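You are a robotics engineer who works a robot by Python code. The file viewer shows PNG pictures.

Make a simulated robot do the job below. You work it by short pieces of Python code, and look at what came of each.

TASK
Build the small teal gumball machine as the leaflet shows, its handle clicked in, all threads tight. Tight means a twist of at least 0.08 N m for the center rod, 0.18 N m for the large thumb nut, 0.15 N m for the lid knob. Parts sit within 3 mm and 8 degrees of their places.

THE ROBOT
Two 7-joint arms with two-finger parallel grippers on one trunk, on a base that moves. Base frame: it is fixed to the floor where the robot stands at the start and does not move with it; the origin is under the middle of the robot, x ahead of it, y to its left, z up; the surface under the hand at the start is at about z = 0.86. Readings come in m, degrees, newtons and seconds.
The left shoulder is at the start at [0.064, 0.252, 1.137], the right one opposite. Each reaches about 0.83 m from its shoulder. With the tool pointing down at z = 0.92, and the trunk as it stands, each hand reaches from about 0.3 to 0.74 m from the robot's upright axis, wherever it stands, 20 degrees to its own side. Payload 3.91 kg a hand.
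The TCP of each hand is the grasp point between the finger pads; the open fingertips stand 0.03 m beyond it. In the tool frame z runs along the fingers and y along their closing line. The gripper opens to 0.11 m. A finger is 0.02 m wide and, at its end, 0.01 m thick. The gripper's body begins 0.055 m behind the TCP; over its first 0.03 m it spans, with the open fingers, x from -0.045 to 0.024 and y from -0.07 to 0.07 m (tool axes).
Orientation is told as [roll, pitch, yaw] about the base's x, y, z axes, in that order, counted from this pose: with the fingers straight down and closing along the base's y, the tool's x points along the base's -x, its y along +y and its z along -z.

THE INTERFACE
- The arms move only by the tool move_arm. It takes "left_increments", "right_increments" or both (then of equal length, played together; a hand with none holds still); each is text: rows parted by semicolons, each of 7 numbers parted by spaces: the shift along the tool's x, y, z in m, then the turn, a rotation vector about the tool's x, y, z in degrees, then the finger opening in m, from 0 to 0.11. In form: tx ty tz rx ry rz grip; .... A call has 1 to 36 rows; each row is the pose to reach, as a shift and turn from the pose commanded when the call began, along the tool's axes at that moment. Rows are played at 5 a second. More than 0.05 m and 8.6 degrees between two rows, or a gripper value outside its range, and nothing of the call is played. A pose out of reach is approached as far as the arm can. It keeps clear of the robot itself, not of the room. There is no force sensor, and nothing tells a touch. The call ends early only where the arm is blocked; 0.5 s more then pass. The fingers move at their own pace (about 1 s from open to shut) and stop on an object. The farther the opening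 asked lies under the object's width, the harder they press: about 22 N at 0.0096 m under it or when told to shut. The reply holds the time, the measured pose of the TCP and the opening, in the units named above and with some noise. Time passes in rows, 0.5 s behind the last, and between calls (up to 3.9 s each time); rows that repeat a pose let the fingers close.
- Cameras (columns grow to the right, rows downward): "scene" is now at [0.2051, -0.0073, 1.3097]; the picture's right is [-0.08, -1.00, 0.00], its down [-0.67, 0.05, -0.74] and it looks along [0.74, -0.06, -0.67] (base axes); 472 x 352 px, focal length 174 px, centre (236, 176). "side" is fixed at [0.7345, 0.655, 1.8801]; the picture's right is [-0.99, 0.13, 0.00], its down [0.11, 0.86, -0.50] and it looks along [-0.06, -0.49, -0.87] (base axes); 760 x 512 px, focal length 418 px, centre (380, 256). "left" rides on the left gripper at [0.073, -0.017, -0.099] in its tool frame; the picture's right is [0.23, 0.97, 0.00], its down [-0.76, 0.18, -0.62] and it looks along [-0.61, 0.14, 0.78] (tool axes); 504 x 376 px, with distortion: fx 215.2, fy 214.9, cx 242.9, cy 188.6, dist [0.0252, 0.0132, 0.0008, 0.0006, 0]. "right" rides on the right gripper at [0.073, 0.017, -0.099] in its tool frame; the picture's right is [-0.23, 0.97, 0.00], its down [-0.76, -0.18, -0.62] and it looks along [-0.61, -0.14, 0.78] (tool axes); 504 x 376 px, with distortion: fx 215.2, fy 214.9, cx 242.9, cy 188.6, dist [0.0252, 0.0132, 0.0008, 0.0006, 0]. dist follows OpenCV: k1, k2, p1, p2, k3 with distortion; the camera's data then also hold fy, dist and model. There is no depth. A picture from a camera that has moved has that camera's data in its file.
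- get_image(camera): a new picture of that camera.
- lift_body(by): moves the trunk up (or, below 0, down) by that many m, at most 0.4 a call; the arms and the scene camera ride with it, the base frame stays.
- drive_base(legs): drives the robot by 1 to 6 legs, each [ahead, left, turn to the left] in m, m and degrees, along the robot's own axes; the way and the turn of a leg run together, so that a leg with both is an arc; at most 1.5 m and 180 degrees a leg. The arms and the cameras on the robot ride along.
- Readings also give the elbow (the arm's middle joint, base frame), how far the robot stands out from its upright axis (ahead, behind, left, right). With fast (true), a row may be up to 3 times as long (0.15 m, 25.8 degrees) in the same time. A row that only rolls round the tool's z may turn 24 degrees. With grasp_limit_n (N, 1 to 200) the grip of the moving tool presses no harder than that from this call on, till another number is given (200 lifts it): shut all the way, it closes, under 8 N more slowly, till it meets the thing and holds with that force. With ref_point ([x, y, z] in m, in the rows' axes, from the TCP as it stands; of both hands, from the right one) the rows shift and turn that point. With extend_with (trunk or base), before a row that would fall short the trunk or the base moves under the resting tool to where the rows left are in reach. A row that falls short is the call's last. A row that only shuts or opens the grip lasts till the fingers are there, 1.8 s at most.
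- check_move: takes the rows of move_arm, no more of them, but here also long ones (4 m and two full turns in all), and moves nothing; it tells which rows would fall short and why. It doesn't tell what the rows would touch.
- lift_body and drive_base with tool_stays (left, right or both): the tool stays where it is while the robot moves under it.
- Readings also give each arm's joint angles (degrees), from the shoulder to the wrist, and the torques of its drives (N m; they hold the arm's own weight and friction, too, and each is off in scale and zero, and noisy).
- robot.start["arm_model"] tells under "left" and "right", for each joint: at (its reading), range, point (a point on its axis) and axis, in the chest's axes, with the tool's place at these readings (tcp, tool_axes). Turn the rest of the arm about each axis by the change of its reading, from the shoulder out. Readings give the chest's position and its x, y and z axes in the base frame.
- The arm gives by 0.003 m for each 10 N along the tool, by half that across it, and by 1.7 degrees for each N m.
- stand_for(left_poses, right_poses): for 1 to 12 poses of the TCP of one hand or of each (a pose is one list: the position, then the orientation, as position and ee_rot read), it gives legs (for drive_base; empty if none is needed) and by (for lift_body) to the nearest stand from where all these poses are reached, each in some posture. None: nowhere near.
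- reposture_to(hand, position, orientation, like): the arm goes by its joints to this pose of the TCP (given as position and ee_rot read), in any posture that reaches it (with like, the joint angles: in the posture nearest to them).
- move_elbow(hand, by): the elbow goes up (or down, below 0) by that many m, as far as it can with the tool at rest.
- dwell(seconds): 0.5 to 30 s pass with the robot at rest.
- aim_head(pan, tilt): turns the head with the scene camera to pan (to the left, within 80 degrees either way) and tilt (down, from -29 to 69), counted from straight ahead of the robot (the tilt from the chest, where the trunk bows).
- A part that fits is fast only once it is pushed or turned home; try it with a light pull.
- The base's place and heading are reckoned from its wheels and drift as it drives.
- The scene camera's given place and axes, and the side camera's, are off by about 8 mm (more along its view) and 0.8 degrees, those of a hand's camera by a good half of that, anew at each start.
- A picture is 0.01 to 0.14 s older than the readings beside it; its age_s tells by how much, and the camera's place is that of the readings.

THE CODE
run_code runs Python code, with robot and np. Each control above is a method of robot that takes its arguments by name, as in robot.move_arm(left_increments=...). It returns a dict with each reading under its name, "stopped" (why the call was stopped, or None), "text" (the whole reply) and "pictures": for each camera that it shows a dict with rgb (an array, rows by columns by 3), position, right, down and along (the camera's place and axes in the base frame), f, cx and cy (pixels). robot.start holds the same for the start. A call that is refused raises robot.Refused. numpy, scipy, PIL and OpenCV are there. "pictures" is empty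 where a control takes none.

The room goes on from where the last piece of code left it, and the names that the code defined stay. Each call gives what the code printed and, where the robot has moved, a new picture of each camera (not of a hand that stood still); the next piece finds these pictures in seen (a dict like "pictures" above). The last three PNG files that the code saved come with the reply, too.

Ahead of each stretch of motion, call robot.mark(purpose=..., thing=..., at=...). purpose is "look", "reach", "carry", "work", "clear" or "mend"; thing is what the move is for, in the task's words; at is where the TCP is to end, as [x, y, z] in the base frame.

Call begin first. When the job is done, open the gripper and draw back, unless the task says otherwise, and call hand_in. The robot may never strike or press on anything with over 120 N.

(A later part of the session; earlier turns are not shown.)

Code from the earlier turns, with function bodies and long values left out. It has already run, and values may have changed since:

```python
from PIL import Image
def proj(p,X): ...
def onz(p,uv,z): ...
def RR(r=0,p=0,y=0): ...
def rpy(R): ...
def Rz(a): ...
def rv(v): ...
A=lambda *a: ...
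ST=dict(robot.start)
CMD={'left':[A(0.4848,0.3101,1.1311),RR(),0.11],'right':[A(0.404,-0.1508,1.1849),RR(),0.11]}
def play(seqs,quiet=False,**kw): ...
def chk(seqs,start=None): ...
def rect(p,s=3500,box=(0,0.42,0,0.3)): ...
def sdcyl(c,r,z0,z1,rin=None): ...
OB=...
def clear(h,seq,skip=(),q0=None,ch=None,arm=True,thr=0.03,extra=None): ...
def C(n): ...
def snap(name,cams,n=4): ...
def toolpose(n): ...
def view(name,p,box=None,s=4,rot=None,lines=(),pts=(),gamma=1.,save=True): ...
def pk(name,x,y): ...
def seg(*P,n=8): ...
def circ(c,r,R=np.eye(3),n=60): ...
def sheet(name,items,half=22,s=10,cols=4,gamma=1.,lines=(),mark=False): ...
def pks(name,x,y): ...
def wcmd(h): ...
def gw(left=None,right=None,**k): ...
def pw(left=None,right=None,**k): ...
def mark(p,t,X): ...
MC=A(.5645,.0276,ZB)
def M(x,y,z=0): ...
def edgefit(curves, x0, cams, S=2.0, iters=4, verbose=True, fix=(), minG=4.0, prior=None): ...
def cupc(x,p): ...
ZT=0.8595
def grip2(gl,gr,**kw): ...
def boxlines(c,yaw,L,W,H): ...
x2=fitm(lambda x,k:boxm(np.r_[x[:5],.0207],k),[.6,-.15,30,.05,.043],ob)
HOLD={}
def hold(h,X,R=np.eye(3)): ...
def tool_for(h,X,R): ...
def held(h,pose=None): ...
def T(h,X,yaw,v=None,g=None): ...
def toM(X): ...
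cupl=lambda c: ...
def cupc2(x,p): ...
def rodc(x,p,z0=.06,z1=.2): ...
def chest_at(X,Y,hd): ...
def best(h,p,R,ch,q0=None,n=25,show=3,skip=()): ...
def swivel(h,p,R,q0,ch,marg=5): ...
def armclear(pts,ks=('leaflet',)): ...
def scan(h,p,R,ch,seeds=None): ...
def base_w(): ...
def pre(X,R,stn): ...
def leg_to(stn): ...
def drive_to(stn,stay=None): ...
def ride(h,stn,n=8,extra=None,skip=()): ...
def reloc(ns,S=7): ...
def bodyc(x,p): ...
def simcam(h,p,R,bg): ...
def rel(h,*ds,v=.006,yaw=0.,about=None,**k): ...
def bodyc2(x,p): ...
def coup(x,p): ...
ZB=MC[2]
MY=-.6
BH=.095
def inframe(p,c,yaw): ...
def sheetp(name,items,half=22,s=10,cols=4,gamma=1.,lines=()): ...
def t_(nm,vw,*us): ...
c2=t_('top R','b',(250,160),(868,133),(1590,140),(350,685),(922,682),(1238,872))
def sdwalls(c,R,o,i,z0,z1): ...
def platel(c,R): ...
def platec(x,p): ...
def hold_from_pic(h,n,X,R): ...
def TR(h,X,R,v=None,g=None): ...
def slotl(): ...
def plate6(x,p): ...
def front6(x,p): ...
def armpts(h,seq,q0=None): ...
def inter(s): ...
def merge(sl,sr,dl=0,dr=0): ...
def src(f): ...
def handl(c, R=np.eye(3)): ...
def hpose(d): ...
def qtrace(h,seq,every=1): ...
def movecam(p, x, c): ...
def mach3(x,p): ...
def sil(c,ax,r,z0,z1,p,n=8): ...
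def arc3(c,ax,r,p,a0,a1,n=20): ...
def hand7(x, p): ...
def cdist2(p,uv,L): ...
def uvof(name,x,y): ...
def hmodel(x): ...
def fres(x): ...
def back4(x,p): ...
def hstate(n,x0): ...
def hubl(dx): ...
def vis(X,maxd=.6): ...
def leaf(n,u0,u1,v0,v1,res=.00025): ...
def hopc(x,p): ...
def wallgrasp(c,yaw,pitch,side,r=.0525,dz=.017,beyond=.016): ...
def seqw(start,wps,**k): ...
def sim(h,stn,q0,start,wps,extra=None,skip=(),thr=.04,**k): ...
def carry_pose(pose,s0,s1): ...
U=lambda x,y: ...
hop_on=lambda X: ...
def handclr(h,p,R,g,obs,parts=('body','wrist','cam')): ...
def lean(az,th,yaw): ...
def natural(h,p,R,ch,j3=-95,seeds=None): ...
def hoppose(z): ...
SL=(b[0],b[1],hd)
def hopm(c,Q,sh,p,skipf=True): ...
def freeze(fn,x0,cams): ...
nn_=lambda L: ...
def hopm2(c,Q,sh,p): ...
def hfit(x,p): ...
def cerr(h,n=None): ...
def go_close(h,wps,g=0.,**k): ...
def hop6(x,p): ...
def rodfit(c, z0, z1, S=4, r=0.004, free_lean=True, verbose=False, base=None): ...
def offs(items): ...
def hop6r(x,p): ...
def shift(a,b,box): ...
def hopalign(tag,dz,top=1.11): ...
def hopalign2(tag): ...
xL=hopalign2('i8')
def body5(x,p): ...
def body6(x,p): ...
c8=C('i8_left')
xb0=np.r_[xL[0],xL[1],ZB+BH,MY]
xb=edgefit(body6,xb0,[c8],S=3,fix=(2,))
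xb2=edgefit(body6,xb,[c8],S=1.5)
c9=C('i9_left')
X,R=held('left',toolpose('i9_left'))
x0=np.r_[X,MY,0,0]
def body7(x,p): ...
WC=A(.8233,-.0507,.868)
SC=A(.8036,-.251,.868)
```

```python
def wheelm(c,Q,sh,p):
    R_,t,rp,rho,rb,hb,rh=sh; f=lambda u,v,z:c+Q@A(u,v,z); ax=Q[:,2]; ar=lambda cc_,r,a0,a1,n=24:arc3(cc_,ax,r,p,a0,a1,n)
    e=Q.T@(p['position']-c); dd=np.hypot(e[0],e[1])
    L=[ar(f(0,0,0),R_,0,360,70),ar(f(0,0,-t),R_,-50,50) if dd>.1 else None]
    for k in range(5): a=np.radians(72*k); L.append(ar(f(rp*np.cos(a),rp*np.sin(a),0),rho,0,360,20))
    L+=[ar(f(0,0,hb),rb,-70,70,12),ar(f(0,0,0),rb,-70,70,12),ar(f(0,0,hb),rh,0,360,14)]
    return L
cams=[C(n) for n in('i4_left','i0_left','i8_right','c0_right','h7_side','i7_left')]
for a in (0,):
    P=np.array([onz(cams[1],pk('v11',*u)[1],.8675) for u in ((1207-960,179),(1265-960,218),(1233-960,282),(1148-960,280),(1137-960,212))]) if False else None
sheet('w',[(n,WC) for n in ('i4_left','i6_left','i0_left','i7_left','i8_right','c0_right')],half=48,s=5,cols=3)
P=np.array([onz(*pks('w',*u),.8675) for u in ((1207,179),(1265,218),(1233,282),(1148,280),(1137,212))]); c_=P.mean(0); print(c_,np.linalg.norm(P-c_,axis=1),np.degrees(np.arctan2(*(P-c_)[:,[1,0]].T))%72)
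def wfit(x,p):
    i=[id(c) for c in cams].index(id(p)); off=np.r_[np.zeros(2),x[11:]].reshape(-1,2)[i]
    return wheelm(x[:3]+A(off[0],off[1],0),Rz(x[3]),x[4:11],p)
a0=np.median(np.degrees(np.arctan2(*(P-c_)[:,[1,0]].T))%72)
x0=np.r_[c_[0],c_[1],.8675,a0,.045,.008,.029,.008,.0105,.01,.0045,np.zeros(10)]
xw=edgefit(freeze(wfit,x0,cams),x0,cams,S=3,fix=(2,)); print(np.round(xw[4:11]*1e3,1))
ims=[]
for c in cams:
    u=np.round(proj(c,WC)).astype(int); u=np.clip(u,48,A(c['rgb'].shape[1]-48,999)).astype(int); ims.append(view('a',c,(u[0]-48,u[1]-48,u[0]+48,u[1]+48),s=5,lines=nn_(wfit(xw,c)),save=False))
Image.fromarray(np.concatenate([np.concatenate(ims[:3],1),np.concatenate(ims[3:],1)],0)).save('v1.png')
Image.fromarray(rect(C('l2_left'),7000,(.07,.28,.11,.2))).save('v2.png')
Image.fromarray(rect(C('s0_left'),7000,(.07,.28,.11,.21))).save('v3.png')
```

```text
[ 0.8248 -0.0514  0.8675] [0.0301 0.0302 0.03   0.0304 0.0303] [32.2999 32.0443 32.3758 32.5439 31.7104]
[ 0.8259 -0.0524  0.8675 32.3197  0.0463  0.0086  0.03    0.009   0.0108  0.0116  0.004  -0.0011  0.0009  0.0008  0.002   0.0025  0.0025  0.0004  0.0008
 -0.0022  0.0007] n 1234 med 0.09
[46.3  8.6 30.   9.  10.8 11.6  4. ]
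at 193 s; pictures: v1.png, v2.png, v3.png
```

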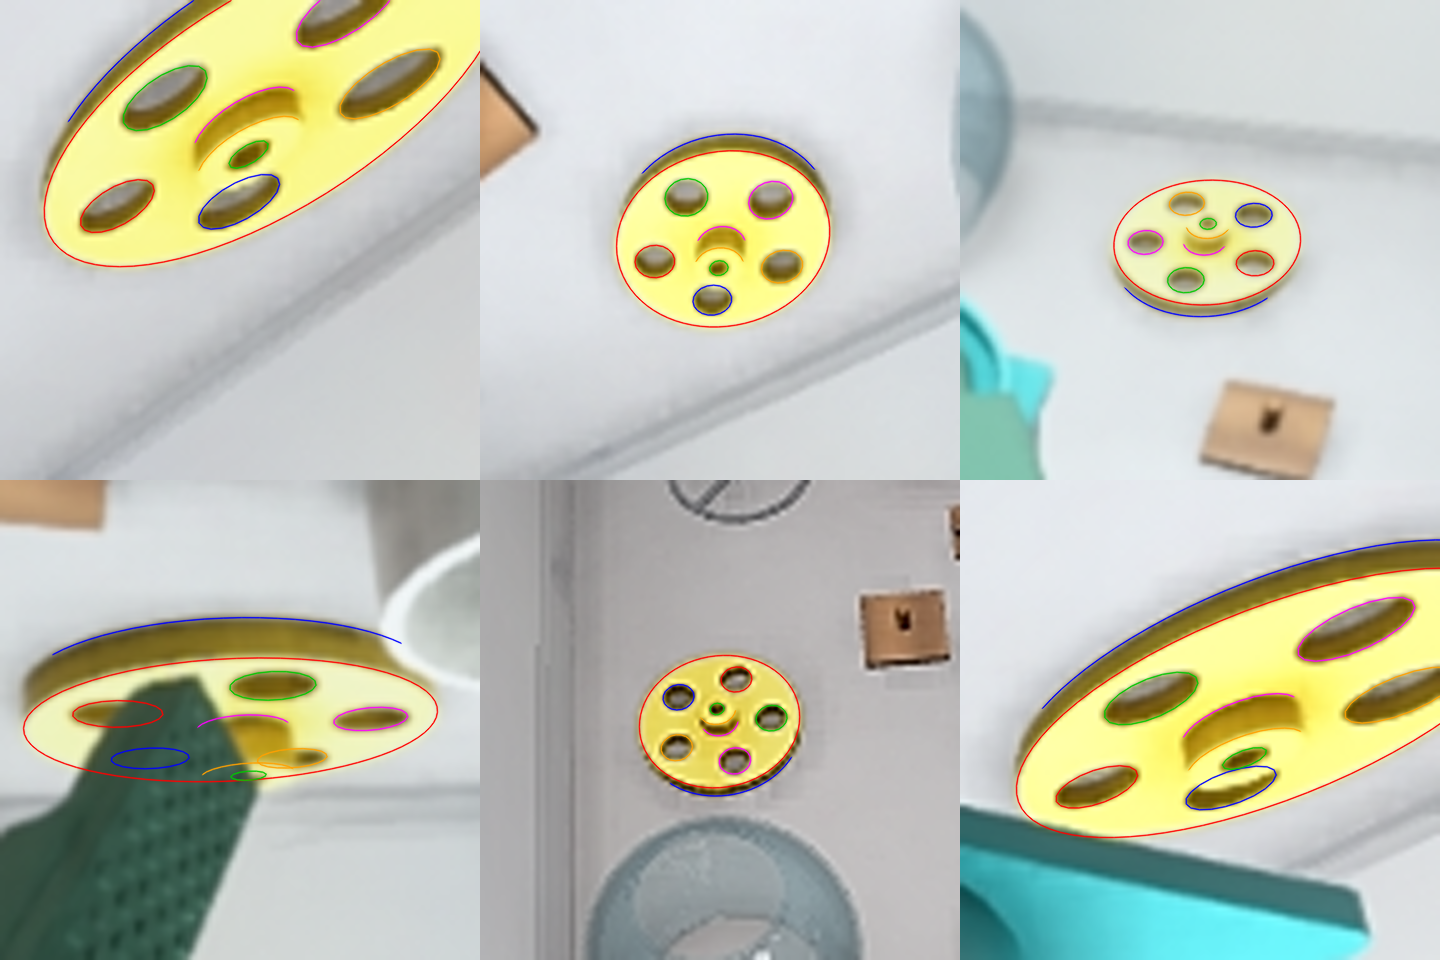

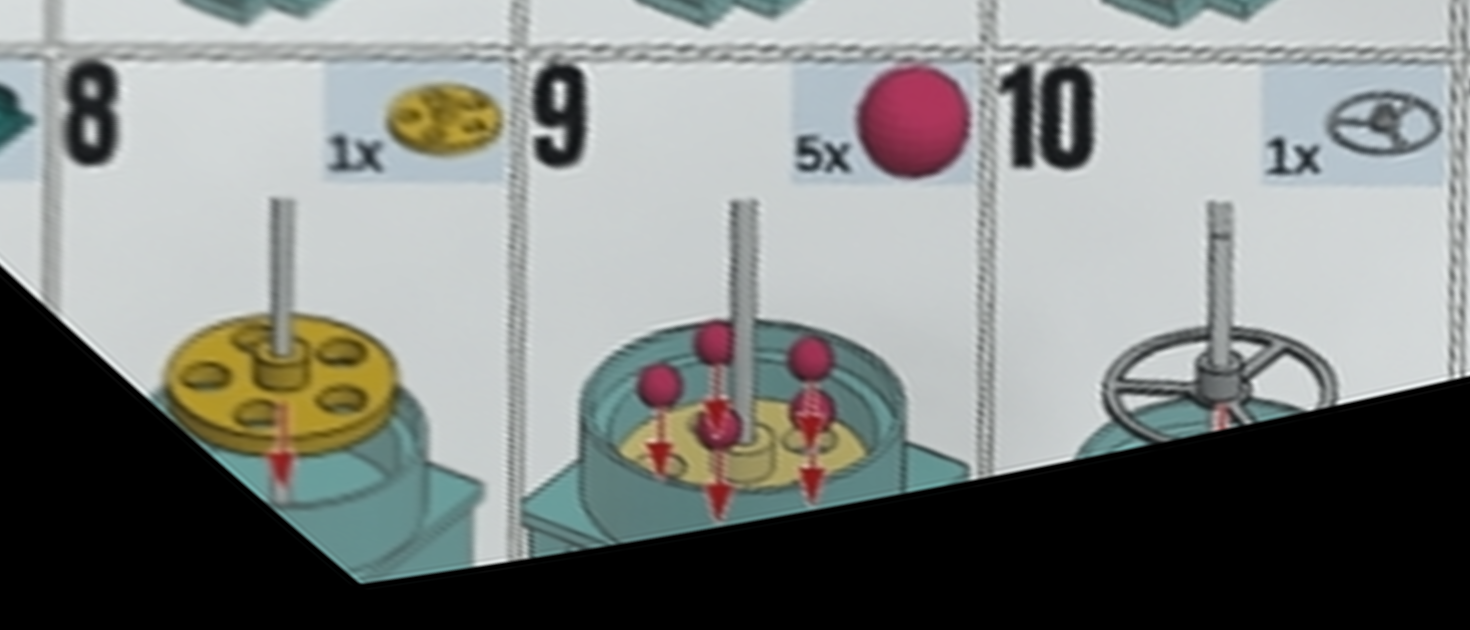

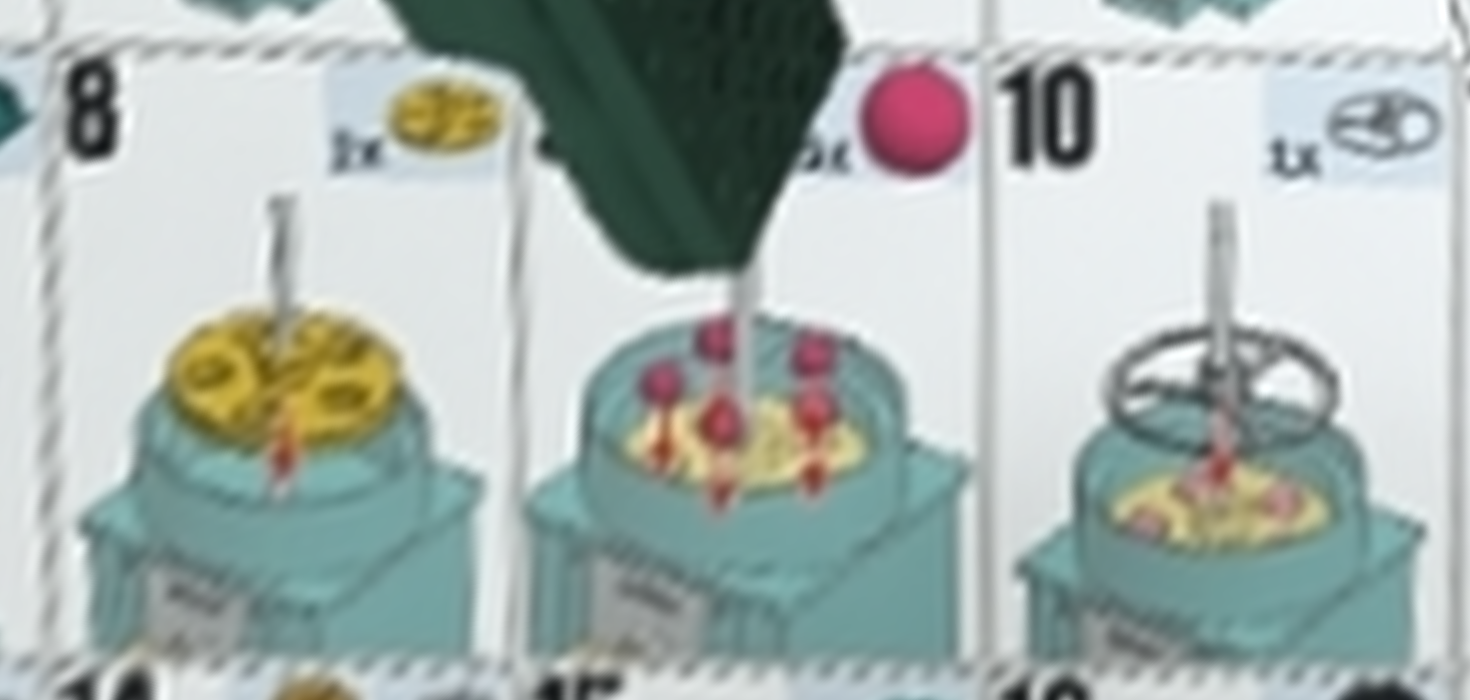

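```python
WSH=xw[4:11].copy(); WC=A(.8262,-.0512,.868); WY=32.3; ZH=.976
OB['hopper']=hop_on
OB['peg']=sdcyl((.713,-.109),.005,ZT,.885); OB['washer']=sdcyl((.659,-.18),.02,ZT,.87); OB['spring']=lambda X:np.minimum(sdcyl(SC[:2],.046,ZT,.863)(X),sdcyl(SC[:2],.011,ZT,.878)(X))
OB['lid']=sdcyl((.824,-.411),.042,ZT,.88); OB['wheel']=lambda X:np.minimum(sdcyl(WC[:2],.0465,ZT,.868)(X),sdcyl(WC[:2],.011,ZT,.88)(X))
SW=(.2,-.07,0)
def obs_pose(h,az,dist,z,pitch,g=.06):
    R=RR(0,pitch,az-180); cam=A(MC[0],MC[1],z)+dist*Rz(az)[:,0]; return (cam-R@A(.073,-.017 if h=='left' else .017,-.099),R,g)
obsL=obs_pose('left',97,.27,1.27,-42); oL=carry_pose(obsL,SW,SL); print(obsL[0],oL[0],rpy(oL[1]))
pc,Rc=wcmd('left')
wl=[(pc-Rc[:,2]*.045,Rc,.026,.03),(A(.50,.10,1.17),Rc,.03),(A(.54,.24,1.27),RR(0,-40,-100),.05),oL]
ql,e=sim('left',SL,ST['left_joint angles'],(pc,Rc,.026),wl,skip=('mbody','guide','handle'))
# right hand
def hubgrasp(c,yaw,tilt=42,zg=.0075,low=.002):
    # the finger's lowest corner stays `low` above the disc's top
    R=RR(0,-tilt,yaw); corner=A(.01,0,.03); p=np.array(c)+A(0,0,low); tip=p-R@A(.01,0,0)   # tip-centre if the corner were on the axis
    p0=tip-R[:,2]*.03; return p0+Rz(yaw)@A(-.002,0,0),R
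gw_,Rw=hubgrasp(WC,5); print(gw_, Rw.T@(WC+A(0,0,.007)-gw_))
wload=(np.concatenate([circ(A(0,0,z),.0465) for z in(0,-.0085)])+WC-gw_)@Rw
def wpose(z): return hubgrasp(A(MC[0],MC[1],z),5+53.4-WY)
travR=(A(.62,-.25,1.12),RR(0,-30,5),.04); tR=carry_pose(travR,SW,SL); print(tR[0],rpy(tR[1]))
pr_,Rr=wcmd('right')
qr,e=sim('right',SL,ST['right_joint angles'],(pr_,Rr,.03),[(A(.44,-.02,1.23),RR(0,20,-100),.035),(A(tR[0][0],tR[0][1],1.24),tR[1],.04)],w=8)
qr,e=sim('right',SW,qr,(A(.62,-.25,1.24),travR[1],.04),[(gw_-Rw[:,2]*.05+A(0,0,.03),Rw,.04),(gw_,Rw,.04)],skip=('table',),thr=.05)
qr,e=sim('right',SW,qr,e,[(gw_+A(0,0,.05),Rw,0),(A(.70,-.08,1.15),RR(0,-42,15),0),wpose(1.19)+(0,)],skip=('table','wheel'),extra=wload,thr=.05)
qr,e=sim('right',SW,qr,e,[wpose(ZH+.0085)+(0,)],skip=('table','wheel'),thr=.05)
```

```text
[0.5637 0.1785 1.2453] [0.6554 0.4628 1.2453] [   0.      -42.     -111.6907]
left 18 rows; near: {'finger-hopper': (0, 0), 'body-rod': (22, 0), 'finger-rod': (22, 0), 'cam-leaflet': (28, 0), 'body-leaflet': (35, 2), 'body-hopper': (38, 0)} q [126.  74. -92. 118. 132. -72. -38.]
     elbow [0.59 0.85 1.29]
[ 0.8116 -0.0525  0.899 ] [ 0.0052 -0.      0.0276]
[0.4991 0.0599 1.12  ] [  0.     -30.     -23.6907]
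right 22 rows; near: {} q [ 110.   45.  -69.  124.  -98.  101. -109.]
     elbow [ 0.23 -0.12  1.3 ]
right 14 rows; near: {'finger-wheel': (2, 13), 'cam-hopper': (10, 10), 'cam-mbody': (15, 10), 'fore-mbody': (38, 13), 'fore-hopper': (39, 13), 'wrist-hopper': (39, 13), 'wrist-mbody': (43, 13), 'cam-base': (46, 13), 'body-globe': (49, 13), 'cam-peg': (50, 13)} q [  80.    4.  -95.   64. -149.   59. -104.]
     elbow [ 0.53 -0.32  1.12]
right 14 rows; near: {'load-rod': (10, 11), 'cam-hopper': (26, 2), 'cam-mbody': (28, 2), 'finger-rod': (29, 12), 'fore-hopper': (45, 0), 'body-rod': (46, 9), 'wrist-hopper': (46, 0), 'fore-mbody': (46, 0)} q [ 109.    4.  -75.  118. -118.   98.  -96.]
     elbow [ 0.55 -0.32  1.3 ]
right 8 rows; near: {'finger-rod': (-2, 2), 'finger-hopper': (11, 7), 'body-rod': (14, 4), 'body-hopper': (32, 7), 'finger-mbody': (43, 7), 'finger-guide': (49, 7)} q [  91.    5. -100.  119. -145.   87.  -87.]
     elbow [ 0.55 -0.32  1.19]
at 193 s; pictures: none, as the robot has not moved
```

```python
def hubgrasp(c,yaw,tilt=42,low=.0018,back=.001):
    R=RR(0,-tilt,yaw); return np.array(c)+A(0,0,low)-Rz(yaw)@A(back,0,0)-R@A(.01,0,.03),R
gw_,Rw=hubgrasp(WC,16)
obsL=obs_pose('left',100,.27,1.27,-42); oL=carry_pose(obsL,SW,SL)
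travR=(A(.64,-.22,1.24),RR(0,-35,16),.04); tR=carry_pose(travR,SW,SL); print(tR[0])
a=(CMD['left'][0],CMD['left'][1]); st={'left':list(a+(.026,)),'right':CMD['right']}
wl=[(pc-Rc[:,2]*.045,Rc,.026,.025),(A(.50,.10,1.17),Rc,.03),(A(.54,.24,1.27),RR(0,-40,-100),.05),oL]
sl=[a+(.026,)]+pw(wl,start=st)['left']; sr=pw(None,[(A(.42,-.06,1.24),RR(0,20,-100),.035),tR],w=8)['right']
s=merge(sl,sr,dr=3); clear('left',s['left']); clear('right',s['right']); inter(s); c=chk(s); print(c)
```

```text
[0.5311 0.0766 1.24  ]
left 27 rows; near: {'finger-hopper': (1, 1), 'finger-guide': (10, 0), 'finger-mbody': (12, 0), 'body-rod': (17, 0), 'finger-rod': (21, 0), 'cam-leaflet': (27, 0)} q [127.  76. -93. 121. 131. -71. -34.]
right 27 rows; near: {} q [ 107.   43.  -68.  123. -103.   94. -119.]
arm gap mm [149, 148, 145, 140, 133, 128, 142, 154, 181, 213, 250, 278, 299, 320, 340, 363, 384, 384, 384, 384, 379, 364, 350, 337, 326, 320, 317]
every row is in reach
at 193 s; pictures: scene, side
```

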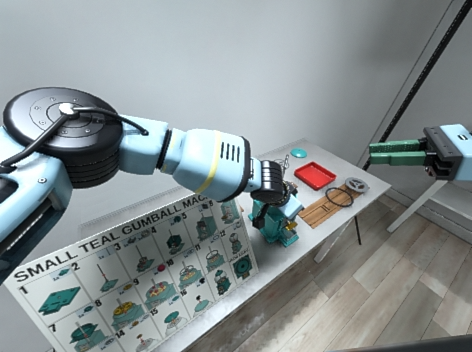

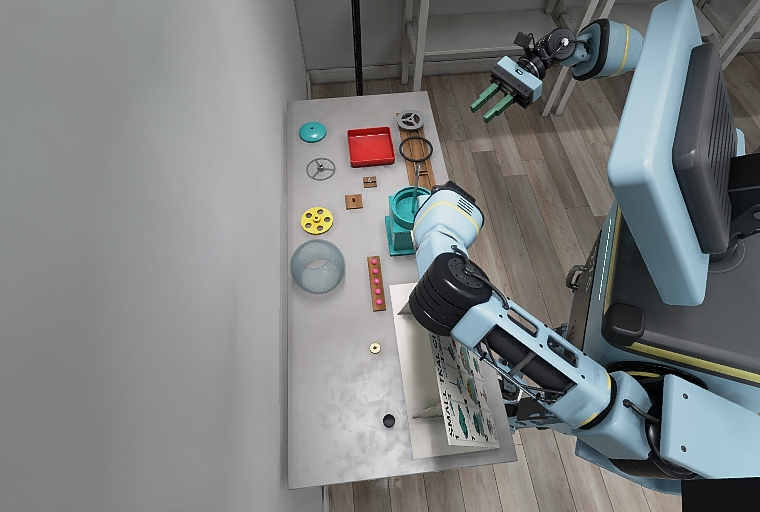

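```python
wl=[(pc+A(0,.006,.04),Rc,.026,.022),(A(.50,.09,1.17),Rc,.03),(A(.54,.24,1.27),RR(0,-40,-100),.05),oL]
sl=[a+(.026,)]+pw(wl,start=st)['left']
s=merge(sl,sr,dr=3); clear('left',s['left'][1:]); inter(s); c=chk(s); assert 'every row' in c,c
mark('clear','teal hopper',oL[0])
play(s)
ride('left',SW); ride('right',SW)
snap('j0',['scene','left','right'])
sheet('v1',[('j0_scene',M(0,0,.1)),('j0_right',M(0,0,.1))],half=40,s=8,cols=2)
```

```text
left 26 rows; near: {'finger-hopper': (3, 0), 'finger-guide': (16, 0), 'finger-mbody': (16, 0), 'body-rod': (18, 0), 'finger-rod': (21, 0), 'cam-leaflet': (29, 0)} q [127.  76. -93. 121. 130. -71. -34.]
arm gap mm [149, 146, 138, 129, 121, 116, 126, 141, 163, 193, 227, 258, 272, 291, 309, 330, 353, 377, 384, 384, 379, 364, 350, 337, 326, 320, 317]
left pos [0.6473 0.4645 1.2447] rot [0.0, -42.0, -108.6] grip 0.0592 | err mm [-0.9 -0.3 -0.6] deg [0. 0. 0.]
   q [125.9, 76.3, -91.3, 120.6, 130.2, -71.1, -34.1] tau [11.24, -4.95, 6.09, -2.28, 0.29, 0.47, -0.15] elbow [0.5845, 0.8609, 1.291]
right pos [0.5323 0.0762 1.2392] rot [0.0, -35.1, -12.8] grip 0.0399 | err mm [ 0.8  1.3 -0.8] deg [-0.02 -0.1  -0.2 ]
   q [110.1, 43.9, -71.5, 123.1, -102.4, 91.6, -117.5] tau [12.69, -0.65, 7.92, -1.84, -0.49, -0.38, 0.08] elbow [0.2348, -0.1234, 1.2958]
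   t 199.0 base [0.217, 0.4172, -28.6] chest [0.2134, 0.4147, 1.2494] trunk [-0.499, 0.015]
left 8 rows; near: {} q [126.  76. -91. 121. 130. -71. -34.]
right 8 rows; near: {'finger-rod': (52, 2)} q [ 110.   44.  -72.  123. -102.   92. -118.]
at 199 s; pictures: scene, right, left, side, v1.png
```

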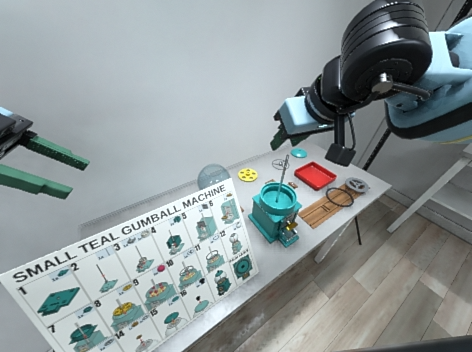

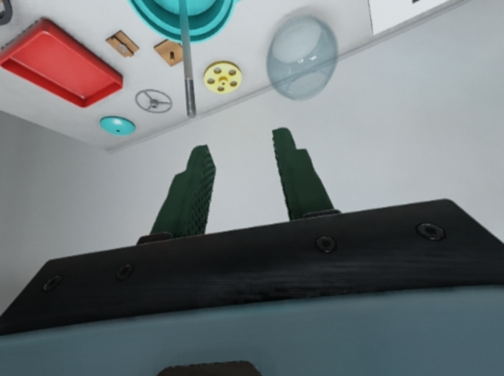

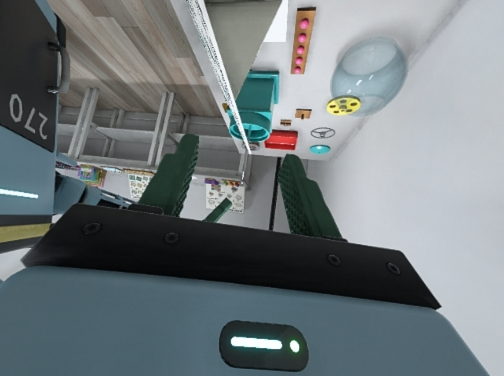

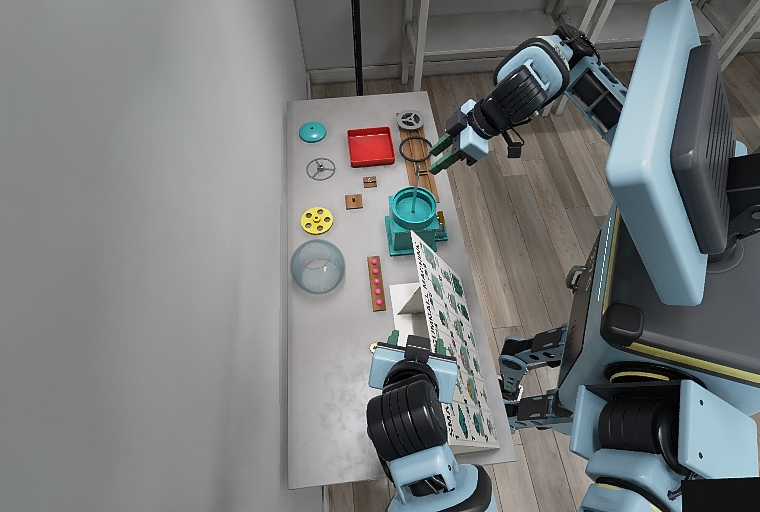

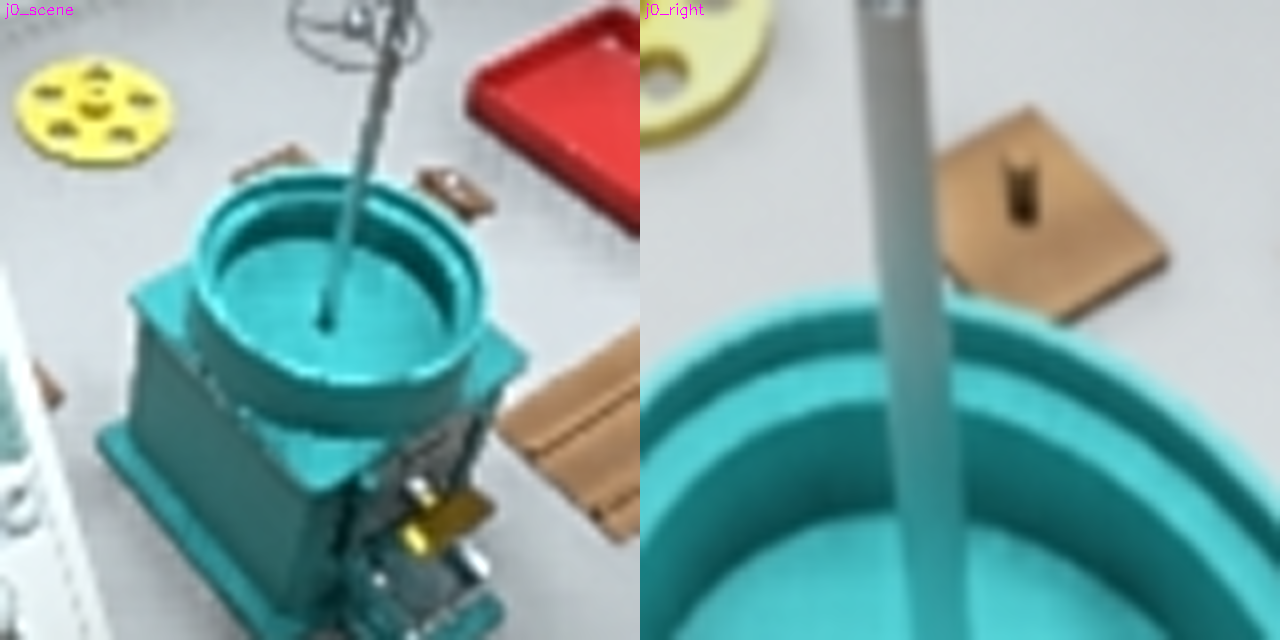

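```python
mark('reach','yellow wheel',gw_)
r=drive_to(SW)
snap('j1',['scene','left','right'])
reloc(['j1_scene','j1_left','j1_right']); print(base_w())
hov=(gw_-Rw[:,2]*.015+A(0,0,.03),Rw,.04,.06)
s=pw(None,[(hov[0]+A(-.02,-.03,.12),Rw,.04),hov]); clear('right',s['right'],thr=.04)
view('v1','j1_left',(60,0,440,240),s=3,rot=True,lines=[seg(M(0,0,.1),M(0,0,.283))])
```

```text
drive None
left pos [0.5605 0.1805 1.2451] rot [0.0, -42.1, -79.7] grip 0.0592 | err mm [0. 0. 0.] deg [0. 0. 0.]
   q [125.9, 76.4, -91.3, 120.7, 130.2, -71.1, -34.1] tau [10.96, -4.99, 6.07, -2.35, 0.34, 0.52, -0.18] elbow [0.3148, 0.4961, 1.291]
right pos [ 0.6475 -0.2165  1.2387] rot [0.1, -35.1, 15.9] grip 0.0399 | err mm [0. 0. 0.] deg [0. 0. 0.]
   q [110.1, 43.9, -71.5, 123.1, -102.4, 91.6, -117.4] tau [12.99, -1.15, 7.7, -1.66, -0.57, -0.33, 0.08] elbow [0.481, -0.5354, 1.2976]
   t 203.9 base [0.2074, -0.0742, 0.6] chest [0.2035, -0.0743, 1.2492] trunk [-0.499, 0.016]
stand 5 [-3.2  1.1] 0.04 +- [0.6 0.6]
{'j1_scene': (38, 0.13), 'j1_left': (5, 0.57), 'j1_right': (1, 0.09)}
outl []
(array([ 0.2043, -0.0733,  0.    ]), np.float64(0.6409745386204864))
right 11 rows; near: {'finger-wheel': (33, 10), 'cam-mbody': (35, 9)} q [  83.   12.  -92.   77. -144.   58. -114.]
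at 204 s; pictures: scene, right, left, side, v1.png
```

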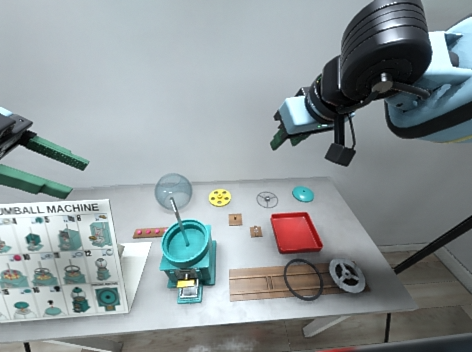

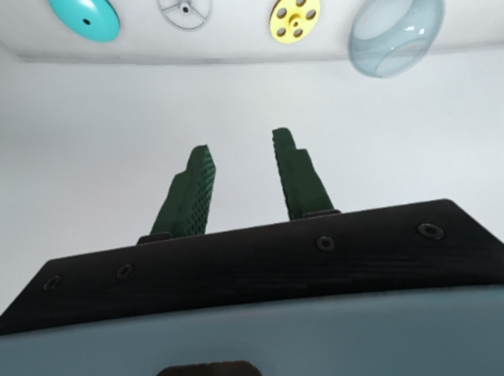

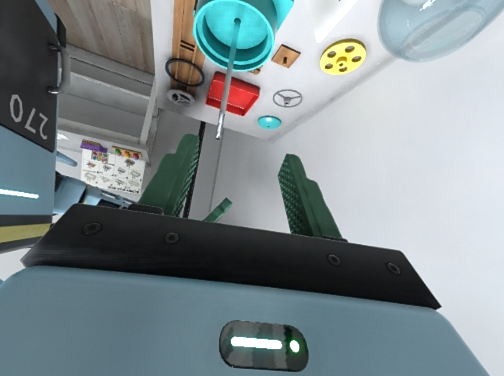

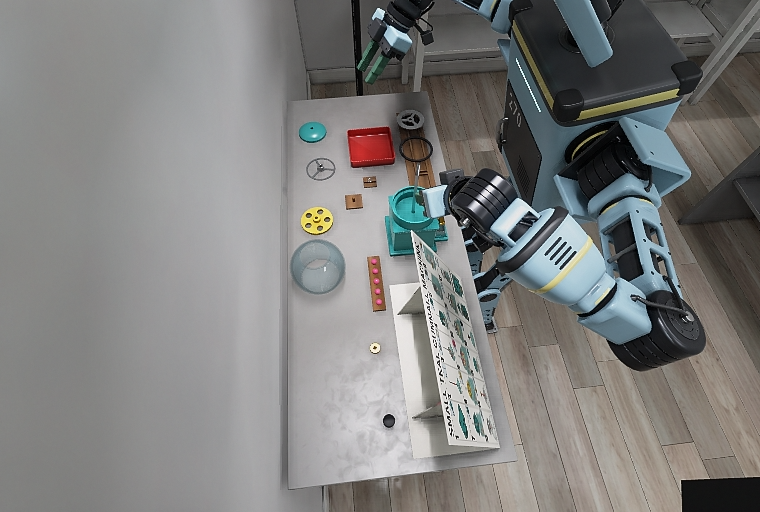

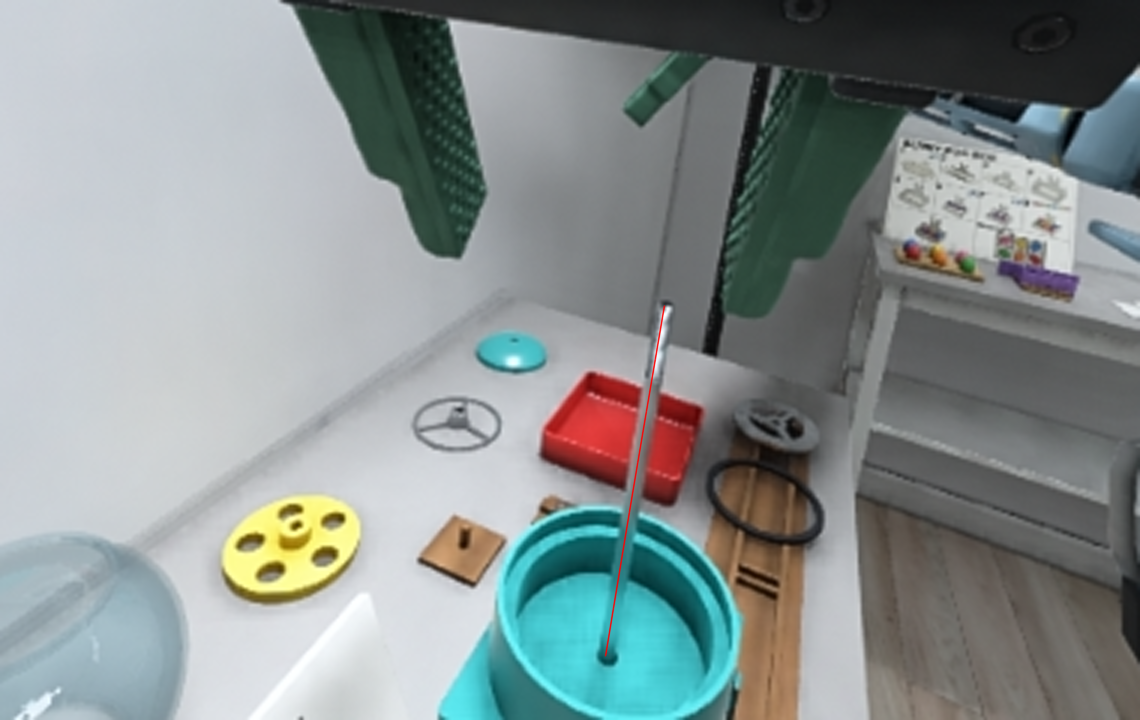

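```python
c=chk(s); assert 'every row' in c,c
play(s)
snap('j2',['right'],n=6); c2=C('j2_right')
def wheel6(x,p): return wheelm(x[:3],rv([x[4],x[5],0])@Rz(x[3]),WSH,p)
x0=np.r_[WC,WY,0,0]; x2=edgefit(freeze(wheel6,x0,[c2]),x0,[c2],S=4,fix=(4,5)); x2=edgefit(freeze(wheel6,x2,[c2]),x2,[c2],S=1.5,fix=(4,5))
view('v1',c2,(130,30,370,190),s=6,rot=True,lines=nn_(wheel6(x2,c2)))
```

```text
Traceback (most recent call last):
  File "code143", line 2, in <module>
    play(s)
    ~~~~^^^
  File "code5", line 57, in play
    r=upd(robot.move_arm(**a,**kw))
          ~~~~~~~~~~~~~~^^^^^^^^^^
Refused: row 9 steps farther than a row can; nothing moved
at 204 s; pictures: scene, side
```

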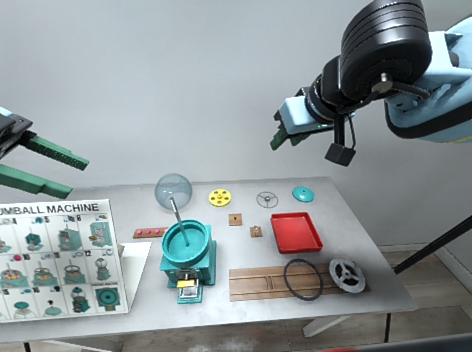

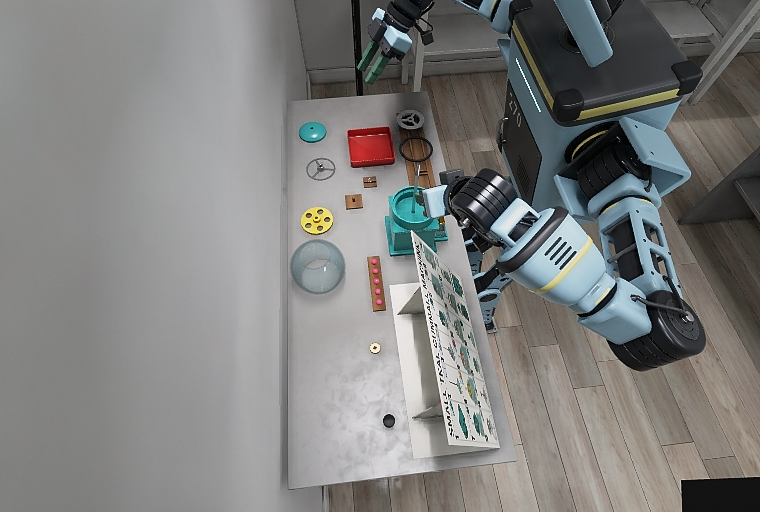

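```python
hov=(gw_-Rw[:,2]*.015+A(0,0,.022),Rw,.04,.03)
gw(None,[(hov[0]+A(-.02,-.03,.12),Rw,.04),hov])
snap('j2',['right'],n=6); c2=C('j2_right')
def wheel6(x,p): return wheelm(x[:3],rv([x[4],x[5],0])@Rz(x[3]),WSH,p)
x0=np.r_[WC,WY,0,0]; x2=edgefit(freeze(wheel6,x0,[c2]),x0,[c2],S=4,fix=(4,5)); x2=edgefit(freeze(wheel6,x2,[c2]),x2,[c2],S=1.5,fix=(4,5))
view('v1',c2,(130,30,370,190),s=6,rot=True,lines=nn_(wheel6(x2,c2)))
```

```text
right pos [ 0.8058 -0.0603  0.9314] rot [-0.1, -41.9, 15.8] grip 0.0399 | err mm [-0.7 -1.3 -0.5] deg [-0.1   0.08 -0.23]
   q [82.1, 11.4, -92.6, 75.7, -145.1, 56.9, -113.8] tau [18.42, -1.28, 8.37, 2.44, -0.61, -0.41, 0.03] elbow [0.5379, -0.3606, 1.1395]
   t 206.8 base [0.2075, -0.0745, 0.6] chest [0.2039, -0.0755, 1.2501] trunk [-0.499, 0.016]
[ 0.8274 -0.052   0.8671 32.5668  0.      0.    ] n 223 med 0.22
[ 0.8274 -0.052   0.8671 32.6356  0.      0.    ] n 225 med 0.2
at 207 s; pictures: scene, right, side, v1.png
```

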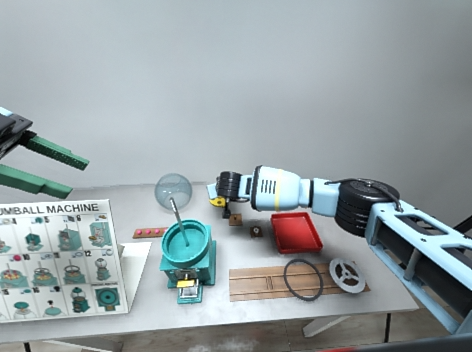

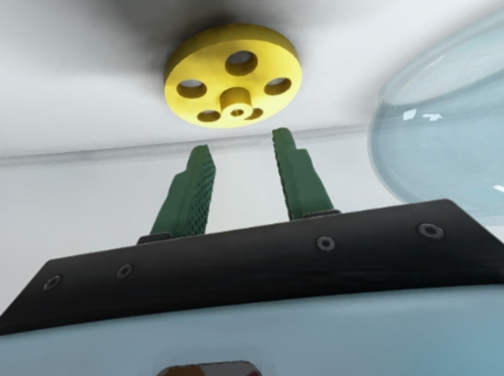

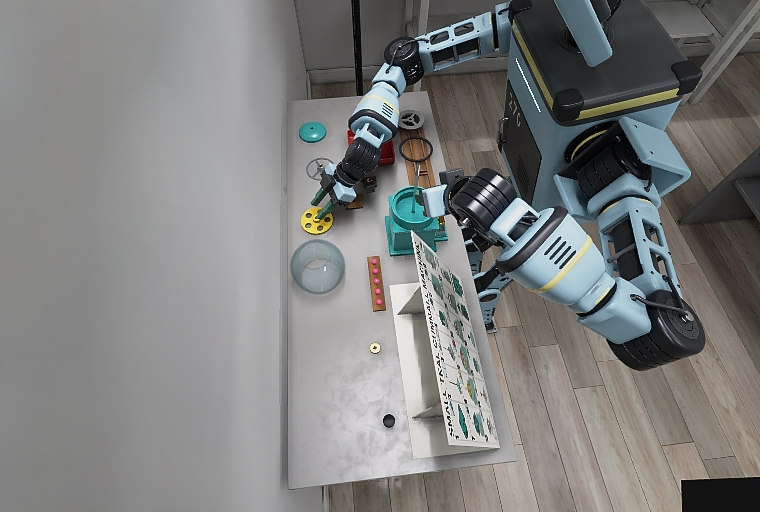

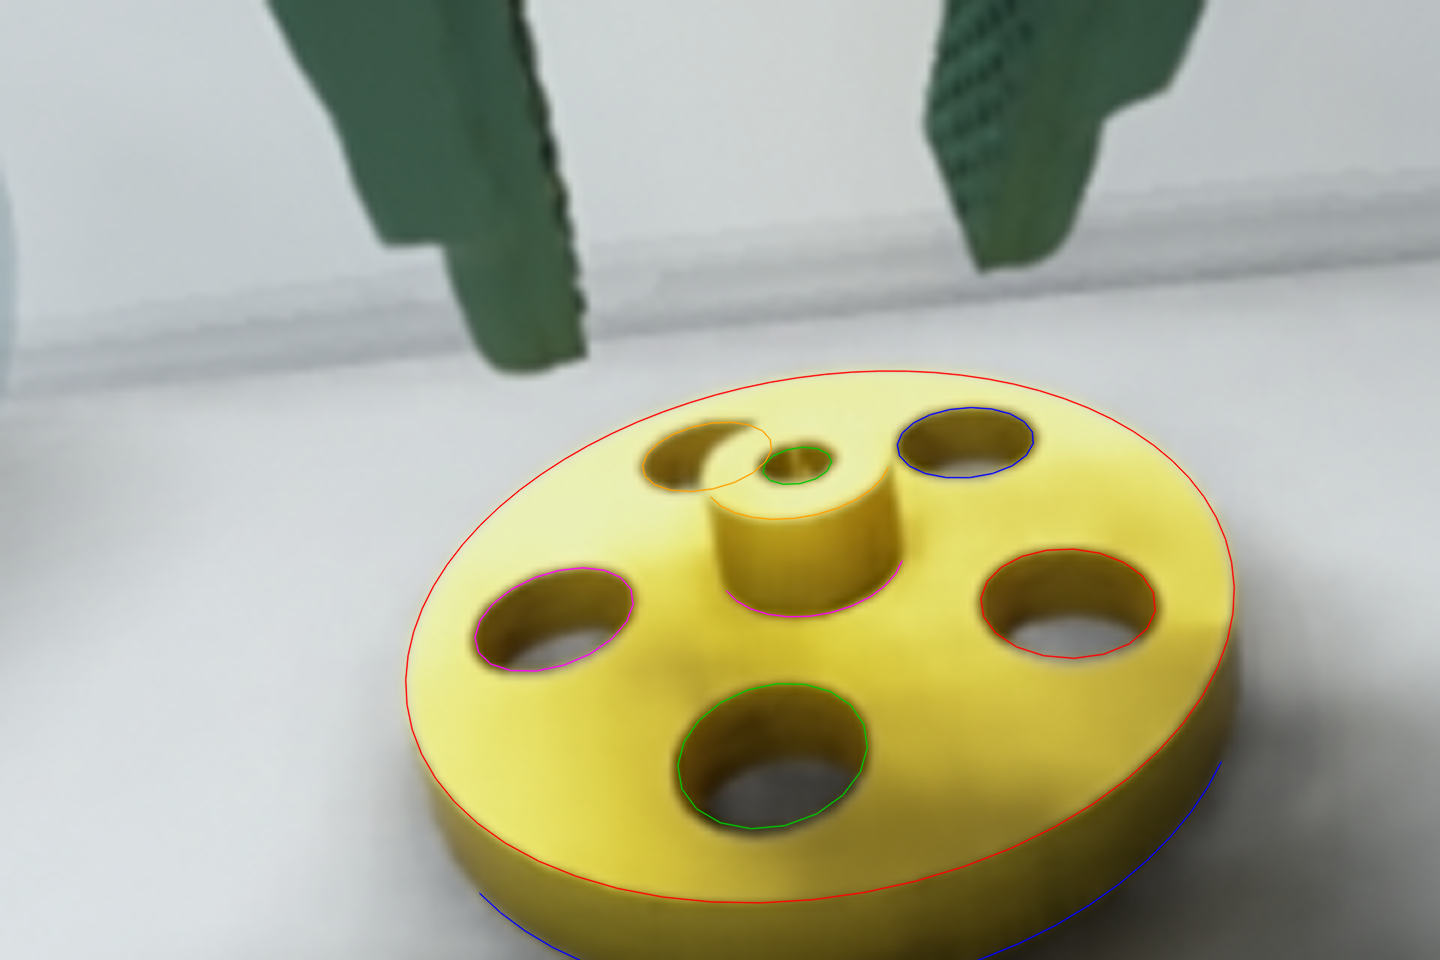

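```python
WC=A(.8268,-.0522,.8676); WY=32.6
gw_,Rw=hubgrasp(WC,16); e_=cerr('right','j2_right'); print(e_)
go_close('right',[(gw_-e_+A(0,0,.008),Rw,.034,.02),(gw_-e_,Rw,.032,.008)])
snap('j3',['right'],n=6); c3=C('j3_right')
def wheel6g(x,p):
    L=wheel6(x,p); Q=Rz(x[3])
    # keep only the holes on the camera's side, and the near rim
    v=(p['position']-x[:3])[:2]; v/=np.linalg.norm(v)
    for k in range(5):
        a=np.radians(x[3]+72*k)
        if A(np.cos(a),np.sin(a))@v<.1: L[2+k]=None
    L[0]=arc3(x[:3],(rv([x[4],x[5],0]))[:,2],WSH[0],p,-120,120,60); return L
x0=np.r_[WC,WY,0,0]; x3=edgefit(freeze(wheel6g,x0,[c3]),x0,[c3],S=3); x3=edgefit(freeze(wheel6g,x3,[c3]),x3,[c3],S=1.5)
view('v1',c3,(130,60,370,220),s=6,rot=True,lines=nn_(wheel6g(x3,c3)))
```

```text
[-0.0006 -0.0011 -0.0016]
right pos [ 0.8155 -0.0578  0.9   ] rot [-0.1, -41.9, 15.8] grip 0.0198 | err mm [-1.9 -1.6  0. ] deg [-0.1   0.08 -0.23]
   q [79.7, 8.7, -93.6, 68.5, -146.2, 52.1, -114.7] tau [17.97, -1.77, 7.58, 2.4, -0.48, -0.39, 0.04] elbow [0.5351, -0.3422, 1.1229]
   t 208.5 base [0.2075, -0.0745, 0.6] chest [0.2039, -0.0755, 1.2501] trunk [-0.499, 0.016]
[ 0.8266 -0.0536  0.8677 29.9753 -0.0497 -0.082 ] n 155 med 0.26
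[ 0.8267 -0.0535  0.8677 29.904  -0.0839 -0.0831] n 156 med 0.27
at 209 s; pictures: scene, right, side, v1.png
```

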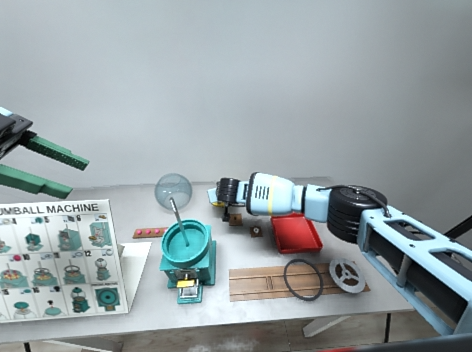

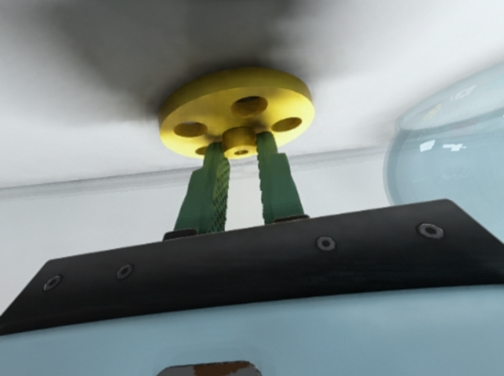

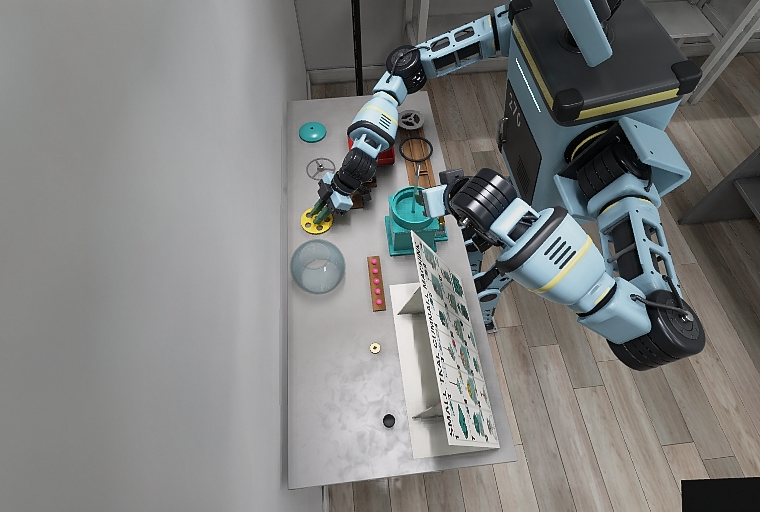

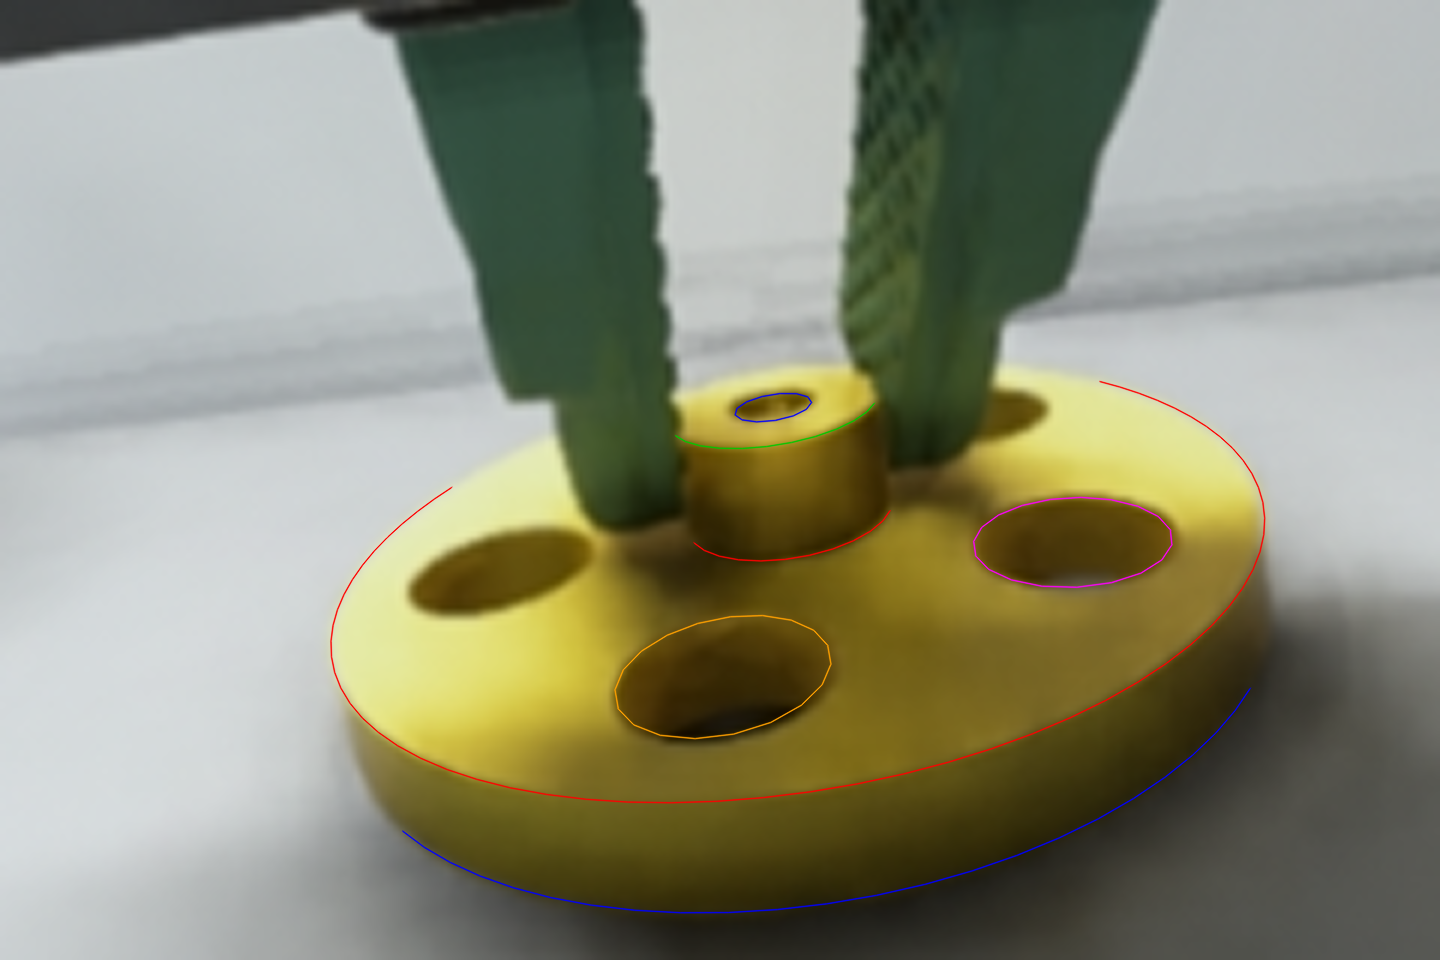

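```python
hold_from_pic('right','j3_right',x3[:3],Rz(x3[3])); print(HOLD['right'][0])
WYT=54+MY
pc,Rc=wcmd('right'); wload=(np.concatenate([circ(A(0,0,z),.0465) for z in(0,-.0085)])+x3[:3]-pc)@Rc
tgt=T('right',A(MC[0],MC[1],1.176),WYT)
wr=[(pc+A(0,0,.02),Rc,0,.012),(pc+A(-.01,-.01,.09),Rc,0),(A(.66,-.06,1.2),Rz(15)@Rc,0),(tgt[0]+A(.025,-.02,.018),tgt[1],0),(tgt[0],tgt[1],0,.018)]
s=pw(None,wr); clear('right',s['right'],skip=('table','wheel'),extra=wload,thr=.04); inter(s); c=chk(s); assert 'every row' in c,c
mark('carry','yellow wheel',tgt[0])
play(s)
def walign(tag,zr,zl,show=True):
    snap(tag,['left','right'],n=6); cl_,cr_=C(tag+'_left'),C(tag+'_right')
    X,R=held('right',toolpose(tag+'_right')); x0=np.r_[X,np.degrees(np.arctan2(R[1,0],R[0,0])),0,0]
    xR=edgefit(freeze(wheel6g,x0,[cr_]),x0,[cr_],S=2)
    xL=edgefit(freeze(wheel6g,xR,[cl_]),xR,[cl_],S=4,fix=(3,4,5),verbose=False); xL=edgefit(freeze(wheel6g,xL,[cl_]),xL,[cl_],S=1.5,fix=(3,4,5))
    fr,wr_,rr_,Lr=rodfit(cr_,*zr,free_lean=False,verbose=True); fl,wl_,rl_,Ll=rodfit(cl_,*zl,free_lean=False,verbose=True)
    d=offs([(wr_,fr(1.159)-xR[:3]),(wl_,fl(1.159)-xL[:3])]); print('shift',d*1e3)
    u=proj(cl_,xL[:3]); view('v1',cr_,(130,0,370,200),s=4,rot=True,lines=nn_(wheel6g(xR,cr_))+Lr); view('v2',cl_,(u[0]-60,u[1]-80,u[0]+60,u[1]+50),s=7,rot=True,lines=nn_(wheel6g(xL,cl_))+Ll); return d,xR,xL
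d,xR,xL=walign('j4',(1.05,1.13),(1.07,1.14))
```

```text
[ 0.0097 -0.0002  0.0325]
right 17 rows; near: {'finger-rod': (19, 16), 'load-rod': (21, 13), 'cam-peg': (31, 0), 'cam-mbody': (39, 2)} q [ 109.   10.  -77.  121. -116.   86. -107.]
arm gap mm [265, 260, 250, 237, 225, 217, 206, 192, 182, 177, 171, 156, 134, 119, 109, 103, 101]
right pos [0.556  0.0176 1.206 ] rot [-0.1, -41.7, 39.3] grip 0.0198 | err mm [-0.8 -0.2 -0.7] deg [-0.16  0.07  0.05]
   q [109.0, 10.0, -77.1, 121.4, -115.8, 85.9, -106.8] tau [13.12, 0.51, 8.61, -1.51, -0.73, -0.35, 0.05] elbow [0.5567, -0.3542, 1.2947]
   t 212.2 base [0.2075, -0.0745, 0.6] chest [0.2041, -0.0755, 1.2499] trunk [-0.499, 0.016]
[ 0.5646  0.0269  1.1743 53.5662 -0.0943 -0.0025] n 151 med 0.17
[ 0.5631  0.0239  1.175  53.5662 -0.0943 -0.0025] n 139 med 0.1
[-0.0004  0.      0.0037] n 51 med 0.08
[-0.001  0.     0.004] n 80 med 0.13
lateral mm [0.37 1.53] dirs [[-0.53, 0.85], [0.99, 0.17]]
shift [1.3339 1.2753 0.    ]
at 212 s; pictures: scene, right, side, v1.png, v2.png
```

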